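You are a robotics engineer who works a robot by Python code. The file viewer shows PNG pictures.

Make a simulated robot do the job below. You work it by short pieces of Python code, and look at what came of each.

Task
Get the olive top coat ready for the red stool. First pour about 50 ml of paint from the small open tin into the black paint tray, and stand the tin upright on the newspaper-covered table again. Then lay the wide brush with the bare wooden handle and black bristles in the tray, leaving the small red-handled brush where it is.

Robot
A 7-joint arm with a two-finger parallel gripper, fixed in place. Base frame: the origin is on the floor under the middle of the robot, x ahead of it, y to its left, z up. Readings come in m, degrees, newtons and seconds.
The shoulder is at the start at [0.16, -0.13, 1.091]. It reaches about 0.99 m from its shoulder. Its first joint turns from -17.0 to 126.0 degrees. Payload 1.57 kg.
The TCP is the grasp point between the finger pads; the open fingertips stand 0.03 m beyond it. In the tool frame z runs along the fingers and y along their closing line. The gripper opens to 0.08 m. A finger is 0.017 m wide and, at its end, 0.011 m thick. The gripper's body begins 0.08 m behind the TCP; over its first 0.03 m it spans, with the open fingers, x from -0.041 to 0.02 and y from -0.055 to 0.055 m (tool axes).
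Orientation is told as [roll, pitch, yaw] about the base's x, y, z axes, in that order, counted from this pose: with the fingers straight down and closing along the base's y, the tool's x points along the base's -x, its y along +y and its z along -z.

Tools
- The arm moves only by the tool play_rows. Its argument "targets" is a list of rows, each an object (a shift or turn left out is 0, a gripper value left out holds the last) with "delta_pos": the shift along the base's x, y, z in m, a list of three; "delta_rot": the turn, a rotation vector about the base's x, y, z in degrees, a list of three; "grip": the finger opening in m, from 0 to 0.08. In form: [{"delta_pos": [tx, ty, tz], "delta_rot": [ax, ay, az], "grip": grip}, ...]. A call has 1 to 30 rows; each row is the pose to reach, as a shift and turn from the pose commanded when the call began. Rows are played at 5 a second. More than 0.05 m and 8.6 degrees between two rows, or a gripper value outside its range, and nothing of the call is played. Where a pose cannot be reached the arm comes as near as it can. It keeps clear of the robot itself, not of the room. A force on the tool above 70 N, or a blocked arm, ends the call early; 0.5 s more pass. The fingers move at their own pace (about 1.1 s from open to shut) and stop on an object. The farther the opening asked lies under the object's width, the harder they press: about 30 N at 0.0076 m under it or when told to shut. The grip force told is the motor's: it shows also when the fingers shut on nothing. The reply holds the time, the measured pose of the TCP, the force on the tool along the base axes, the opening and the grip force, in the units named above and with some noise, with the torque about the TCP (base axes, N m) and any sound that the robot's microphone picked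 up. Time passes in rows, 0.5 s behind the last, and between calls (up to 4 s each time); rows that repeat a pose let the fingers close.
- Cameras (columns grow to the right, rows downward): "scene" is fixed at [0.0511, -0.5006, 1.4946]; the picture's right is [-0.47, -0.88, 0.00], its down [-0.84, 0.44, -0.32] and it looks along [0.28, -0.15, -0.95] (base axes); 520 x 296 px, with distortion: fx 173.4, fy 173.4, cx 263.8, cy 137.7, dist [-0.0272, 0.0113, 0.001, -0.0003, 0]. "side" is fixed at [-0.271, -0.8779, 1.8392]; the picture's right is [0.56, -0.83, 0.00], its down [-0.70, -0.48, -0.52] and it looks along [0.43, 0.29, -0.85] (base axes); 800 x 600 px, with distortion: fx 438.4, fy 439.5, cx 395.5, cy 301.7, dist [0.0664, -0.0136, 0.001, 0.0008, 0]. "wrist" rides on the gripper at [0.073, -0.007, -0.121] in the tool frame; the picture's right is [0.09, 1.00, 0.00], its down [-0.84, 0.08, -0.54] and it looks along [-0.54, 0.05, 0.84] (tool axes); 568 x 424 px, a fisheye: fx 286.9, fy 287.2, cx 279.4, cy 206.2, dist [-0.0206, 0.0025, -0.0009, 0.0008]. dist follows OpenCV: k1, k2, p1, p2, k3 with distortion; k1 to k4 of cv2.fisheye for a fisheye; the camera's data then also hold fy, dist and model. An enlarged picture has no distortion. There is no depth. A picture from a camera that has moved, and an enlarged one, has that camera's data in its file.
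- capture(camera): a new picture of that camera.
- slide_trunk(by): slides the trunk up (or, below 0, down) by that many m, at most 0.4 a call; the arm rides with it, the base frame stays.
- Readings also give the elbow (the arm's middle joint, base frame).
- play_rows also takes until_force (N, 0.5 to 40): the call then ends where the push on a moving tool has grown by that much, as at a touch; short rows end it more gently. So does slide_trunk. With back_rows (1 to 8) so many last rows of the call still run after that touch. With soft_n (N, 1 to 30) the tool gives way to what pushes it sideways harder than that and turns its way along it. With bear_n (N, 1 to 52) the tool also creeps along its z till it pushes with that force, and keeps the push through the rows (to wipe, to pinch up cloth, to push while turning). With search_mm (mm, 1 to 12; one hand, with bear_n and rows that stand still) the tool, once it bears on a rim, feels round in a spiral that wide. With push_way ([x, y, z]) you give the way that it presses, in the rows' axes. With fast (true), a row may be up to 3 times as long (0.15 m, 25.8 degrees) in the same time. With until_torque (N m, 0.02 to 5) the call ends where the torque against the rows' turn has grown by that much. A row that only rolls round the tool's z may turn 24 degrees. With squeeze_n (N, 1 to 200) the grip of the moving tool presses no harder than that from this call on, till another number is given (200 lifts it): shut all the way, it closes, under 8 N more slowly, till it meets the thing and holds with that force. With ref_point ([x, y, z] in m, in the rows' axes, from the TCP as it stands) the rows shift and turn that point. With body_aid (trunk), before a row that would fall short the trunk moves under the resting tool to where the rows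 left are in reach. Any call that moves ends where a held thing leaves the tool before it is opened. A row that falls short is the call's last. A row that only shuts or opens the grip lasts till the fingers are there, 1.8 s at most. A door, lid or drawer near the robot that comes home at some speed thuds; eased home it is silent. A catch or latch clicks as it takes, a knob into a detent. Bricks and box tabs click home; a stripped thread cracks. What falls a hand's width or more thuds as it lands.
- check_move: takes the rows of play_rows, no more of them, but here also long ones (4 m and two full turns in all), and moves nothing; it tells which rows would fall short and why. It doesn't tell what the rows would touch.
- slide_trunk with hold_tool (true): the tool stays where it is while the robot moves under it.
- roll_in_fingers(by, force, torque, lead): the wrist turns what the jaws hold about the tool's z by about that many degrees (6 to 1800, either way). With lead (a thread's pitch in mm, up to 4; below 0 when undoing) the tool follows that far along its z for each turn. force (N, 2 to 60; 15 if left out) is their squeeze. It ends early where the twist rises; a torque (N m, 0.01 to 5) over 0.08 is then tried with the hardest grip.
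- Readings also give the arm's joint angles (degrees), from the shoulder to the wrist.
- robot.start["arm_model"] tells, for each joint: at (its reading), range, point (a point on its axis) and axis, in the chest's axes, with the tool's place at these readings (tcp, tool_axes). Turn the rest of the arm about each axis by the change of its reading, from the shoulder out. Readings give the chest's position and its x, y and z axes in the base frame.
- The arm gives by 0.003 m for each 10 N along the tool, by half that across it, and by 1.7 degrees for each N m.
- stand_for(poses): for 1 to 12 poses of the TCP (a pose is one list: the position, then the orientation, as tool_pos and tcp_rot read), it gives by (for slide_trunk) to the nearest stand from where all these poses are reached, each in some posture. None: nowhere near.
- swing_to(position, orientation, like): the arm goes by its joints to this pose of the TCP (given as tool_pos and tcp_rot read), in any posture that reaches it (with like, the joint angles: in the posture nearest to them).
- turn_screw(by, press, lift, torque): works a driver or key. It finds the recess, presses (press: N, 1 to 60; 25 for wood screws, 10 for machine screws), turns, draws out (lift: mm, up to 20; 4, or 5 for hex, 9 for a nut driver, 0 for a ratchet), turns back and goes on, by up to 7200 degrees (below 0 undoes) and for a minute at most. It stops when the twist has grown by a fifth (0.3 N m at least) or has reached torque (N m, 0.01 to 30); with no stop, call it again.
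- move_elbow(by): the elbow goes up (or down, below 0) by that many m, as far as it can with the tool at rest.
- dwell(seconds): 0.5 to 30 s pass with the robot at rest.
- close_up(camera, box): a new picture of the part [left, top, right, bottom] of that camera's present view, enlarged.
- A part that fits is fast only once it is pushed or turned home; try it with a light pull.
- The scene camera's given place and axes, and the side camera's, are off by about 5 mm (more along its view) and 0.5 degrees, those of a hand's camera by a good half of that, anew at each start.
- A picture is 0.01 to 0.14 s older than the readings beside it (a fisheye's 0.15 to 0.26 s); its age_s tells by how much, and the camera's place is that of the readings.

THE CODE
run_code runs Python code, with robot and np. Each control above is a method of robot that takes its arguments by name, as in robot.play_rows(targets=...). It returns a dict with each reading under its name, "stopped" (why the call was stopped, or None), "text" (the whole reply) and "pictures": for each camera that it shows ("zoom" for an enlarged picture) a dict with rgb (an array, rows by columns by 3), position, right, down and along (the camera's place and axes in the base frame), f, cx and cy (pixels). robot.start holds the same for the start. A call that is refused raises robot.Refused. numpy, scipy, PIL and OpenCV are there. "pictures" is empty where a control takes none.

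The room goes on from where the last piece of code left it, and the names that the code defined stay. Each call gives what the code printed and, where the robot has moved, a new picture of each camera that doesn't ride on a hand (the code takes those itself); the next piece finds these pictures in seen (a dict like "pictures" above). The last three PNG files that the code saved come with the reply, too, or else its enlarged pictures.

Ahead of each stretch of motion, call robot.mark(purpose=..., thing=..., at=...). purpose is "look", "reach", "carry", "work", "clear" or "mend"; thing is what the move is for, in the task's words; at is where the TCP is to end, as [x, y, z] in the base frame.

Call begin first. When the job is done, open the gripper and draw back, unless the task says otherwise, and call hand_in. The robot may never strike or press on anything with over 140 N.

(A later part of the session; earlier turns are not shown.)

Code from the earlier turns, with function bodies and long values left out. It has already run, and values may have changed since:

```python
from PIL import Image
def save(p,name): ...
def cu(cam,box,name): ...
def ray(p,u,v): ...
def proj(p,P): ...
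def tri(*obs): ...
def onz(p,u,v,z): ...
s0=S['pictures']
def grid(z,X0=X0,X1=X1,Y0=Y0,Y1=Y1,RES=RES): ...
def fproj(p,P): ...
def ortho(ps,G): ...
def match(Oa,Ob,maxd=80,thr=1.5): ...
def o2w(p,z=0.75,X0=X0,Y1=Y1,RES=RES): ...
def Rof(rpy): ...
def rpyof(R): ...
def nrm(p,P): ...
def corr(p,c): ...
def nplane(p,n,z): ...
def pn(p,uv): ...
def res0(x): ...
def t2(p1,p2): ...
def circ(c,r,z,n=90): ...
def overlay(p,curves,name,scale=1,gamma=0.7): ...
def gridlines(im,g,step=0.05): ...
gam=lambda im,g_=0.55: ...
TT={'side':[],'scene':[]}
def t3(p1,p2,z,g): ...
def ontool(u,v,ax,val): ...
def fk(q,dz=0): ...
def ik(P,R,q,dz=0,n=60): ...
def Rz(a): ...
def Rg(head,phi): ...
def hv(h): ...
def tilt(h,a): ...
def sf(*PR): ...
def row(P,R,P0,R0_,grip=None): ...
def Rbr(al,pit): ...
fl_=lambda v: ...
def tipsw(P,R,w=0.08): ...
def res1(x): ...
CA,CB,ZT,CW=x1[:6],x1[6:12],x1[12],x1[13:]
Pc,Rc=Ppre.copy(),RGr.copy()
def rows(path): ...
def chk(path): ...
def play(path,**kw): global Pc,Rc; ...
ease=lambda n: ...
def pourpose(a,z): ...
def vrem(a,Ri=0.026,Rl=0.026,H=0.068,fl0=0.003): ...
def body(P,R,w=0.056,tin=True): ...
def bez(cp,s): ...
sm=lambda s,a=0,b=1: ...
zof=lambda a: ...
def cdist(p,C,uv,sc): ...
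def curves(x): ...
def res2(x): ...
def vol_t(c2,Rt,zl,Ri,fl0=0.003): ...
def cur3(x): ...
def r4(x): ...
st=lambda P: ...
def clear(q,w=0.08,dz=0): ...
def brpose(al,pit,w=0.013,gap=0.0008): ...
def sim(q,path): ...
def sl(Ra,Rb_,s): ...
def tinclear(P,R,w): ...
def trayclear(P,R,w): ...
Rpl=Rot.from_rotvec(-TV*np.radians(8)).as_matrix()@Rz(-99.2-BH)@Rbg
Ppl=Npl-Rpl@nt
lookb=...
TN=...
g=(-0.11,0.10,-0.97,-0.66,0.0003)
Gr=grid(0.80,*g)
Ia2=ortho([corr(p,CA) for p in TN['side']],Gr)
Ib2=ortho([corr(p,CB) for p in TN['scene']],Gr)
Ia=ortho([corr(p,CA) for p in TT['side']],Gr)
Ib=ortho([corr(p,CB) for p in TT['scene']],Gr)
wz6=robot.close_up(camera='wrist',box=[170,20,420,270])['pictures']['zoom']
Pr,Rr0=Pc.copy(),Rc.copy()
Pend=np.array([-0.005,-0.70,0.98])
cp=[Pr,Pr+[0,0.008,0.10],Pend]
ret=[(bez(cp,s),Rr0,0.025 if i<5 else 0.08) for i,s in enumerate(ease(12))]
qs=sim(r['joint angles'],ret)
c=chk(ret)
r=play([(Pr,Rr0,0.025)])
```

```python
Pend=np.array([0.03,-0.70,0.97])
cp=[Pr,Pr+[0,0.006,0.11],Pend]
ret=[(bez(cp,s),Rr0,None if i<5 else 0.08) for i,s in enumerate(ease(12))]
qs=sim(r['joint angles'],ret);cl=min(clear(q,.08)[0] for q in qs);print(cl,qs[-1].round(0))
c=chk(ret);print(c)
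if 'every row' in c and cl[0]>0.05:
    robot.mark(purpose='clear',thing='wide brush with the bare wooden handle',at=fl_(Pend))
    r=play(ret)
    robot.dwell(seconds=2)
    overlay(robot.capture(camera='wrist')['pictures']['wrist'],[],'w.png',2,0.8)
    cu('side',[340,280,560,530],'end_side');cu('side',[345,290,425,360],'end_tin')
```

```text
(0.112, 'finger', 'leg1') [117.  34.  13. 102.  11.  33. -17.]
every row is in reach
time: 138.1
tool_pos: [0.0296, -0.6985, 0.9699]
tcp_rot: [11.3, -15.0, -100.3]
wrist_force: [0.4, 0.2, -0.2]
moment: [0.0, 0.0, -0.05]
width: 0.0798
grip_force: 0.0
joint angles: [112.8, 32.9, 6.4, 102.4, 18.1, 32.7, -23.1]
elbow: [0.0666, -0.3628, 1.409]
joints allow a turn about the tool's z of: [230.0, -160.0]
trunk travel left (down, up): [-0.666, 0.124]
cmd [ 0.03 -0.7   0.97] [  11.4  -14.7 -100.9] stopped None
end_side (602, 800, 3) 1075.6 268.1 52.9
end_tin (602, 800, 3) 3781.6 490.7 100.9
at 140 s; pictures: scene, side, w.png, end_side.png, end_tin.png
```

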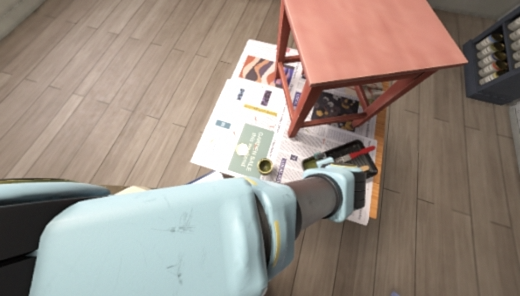

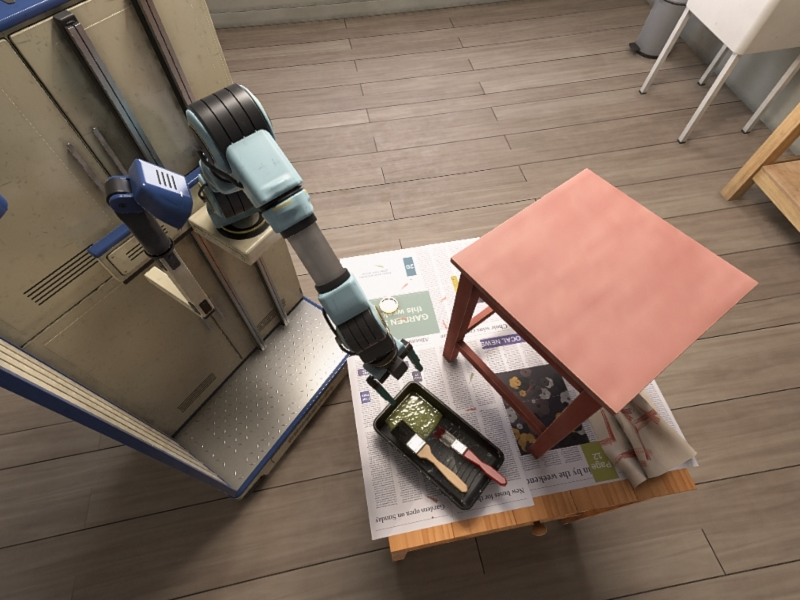

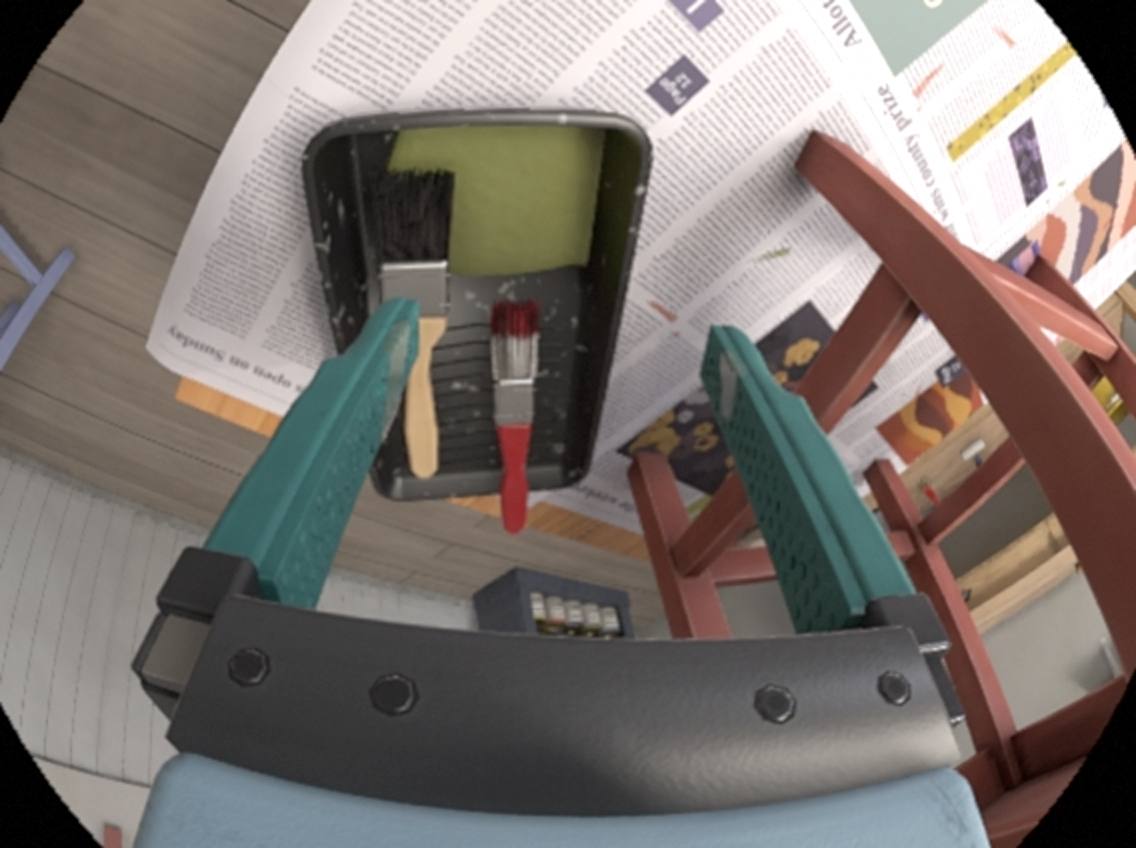

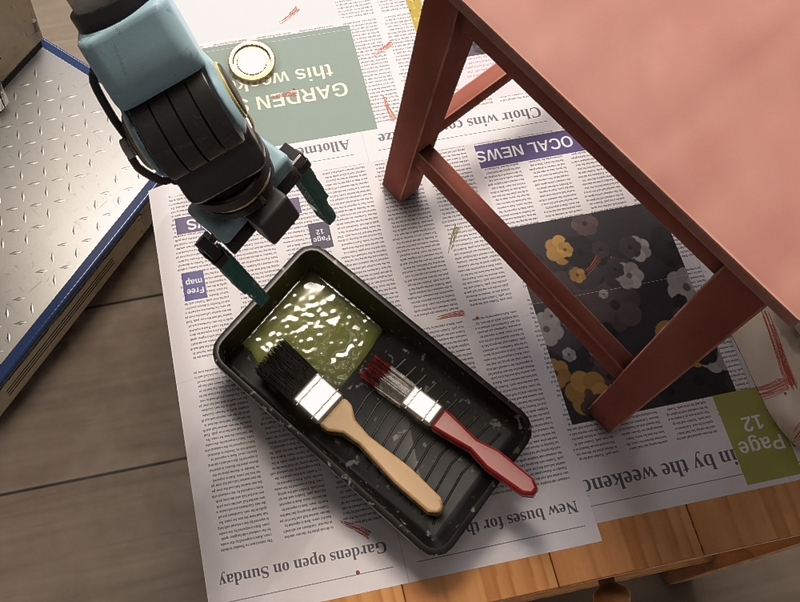

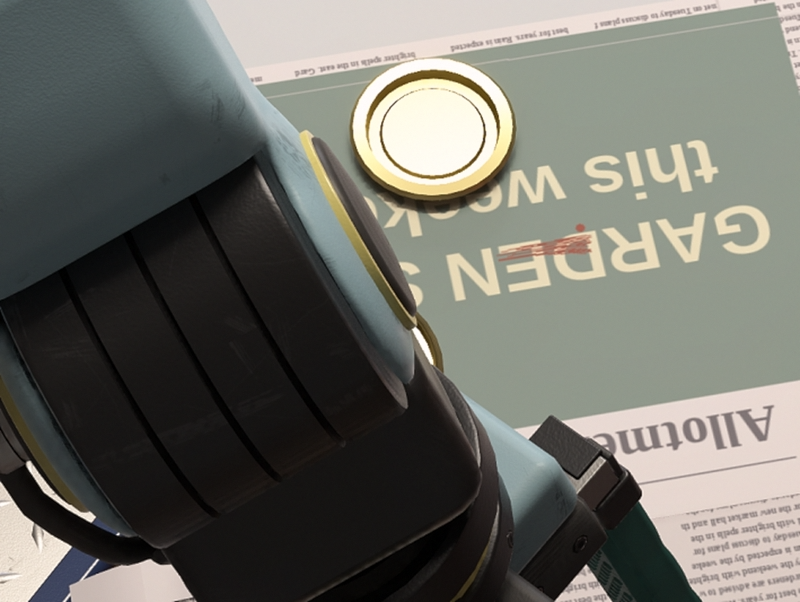

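```python
cu('scene',[238,140,288,180],'end_tin2')
```

```text
end_tin2 (295, 520, 3) 1277.9 265.8 -17.0
at 140 s; pictures: end_tin2.png
```

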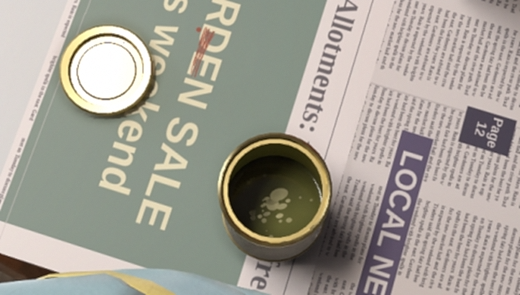

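Request:
hand_in()

```text
Handed in.
```

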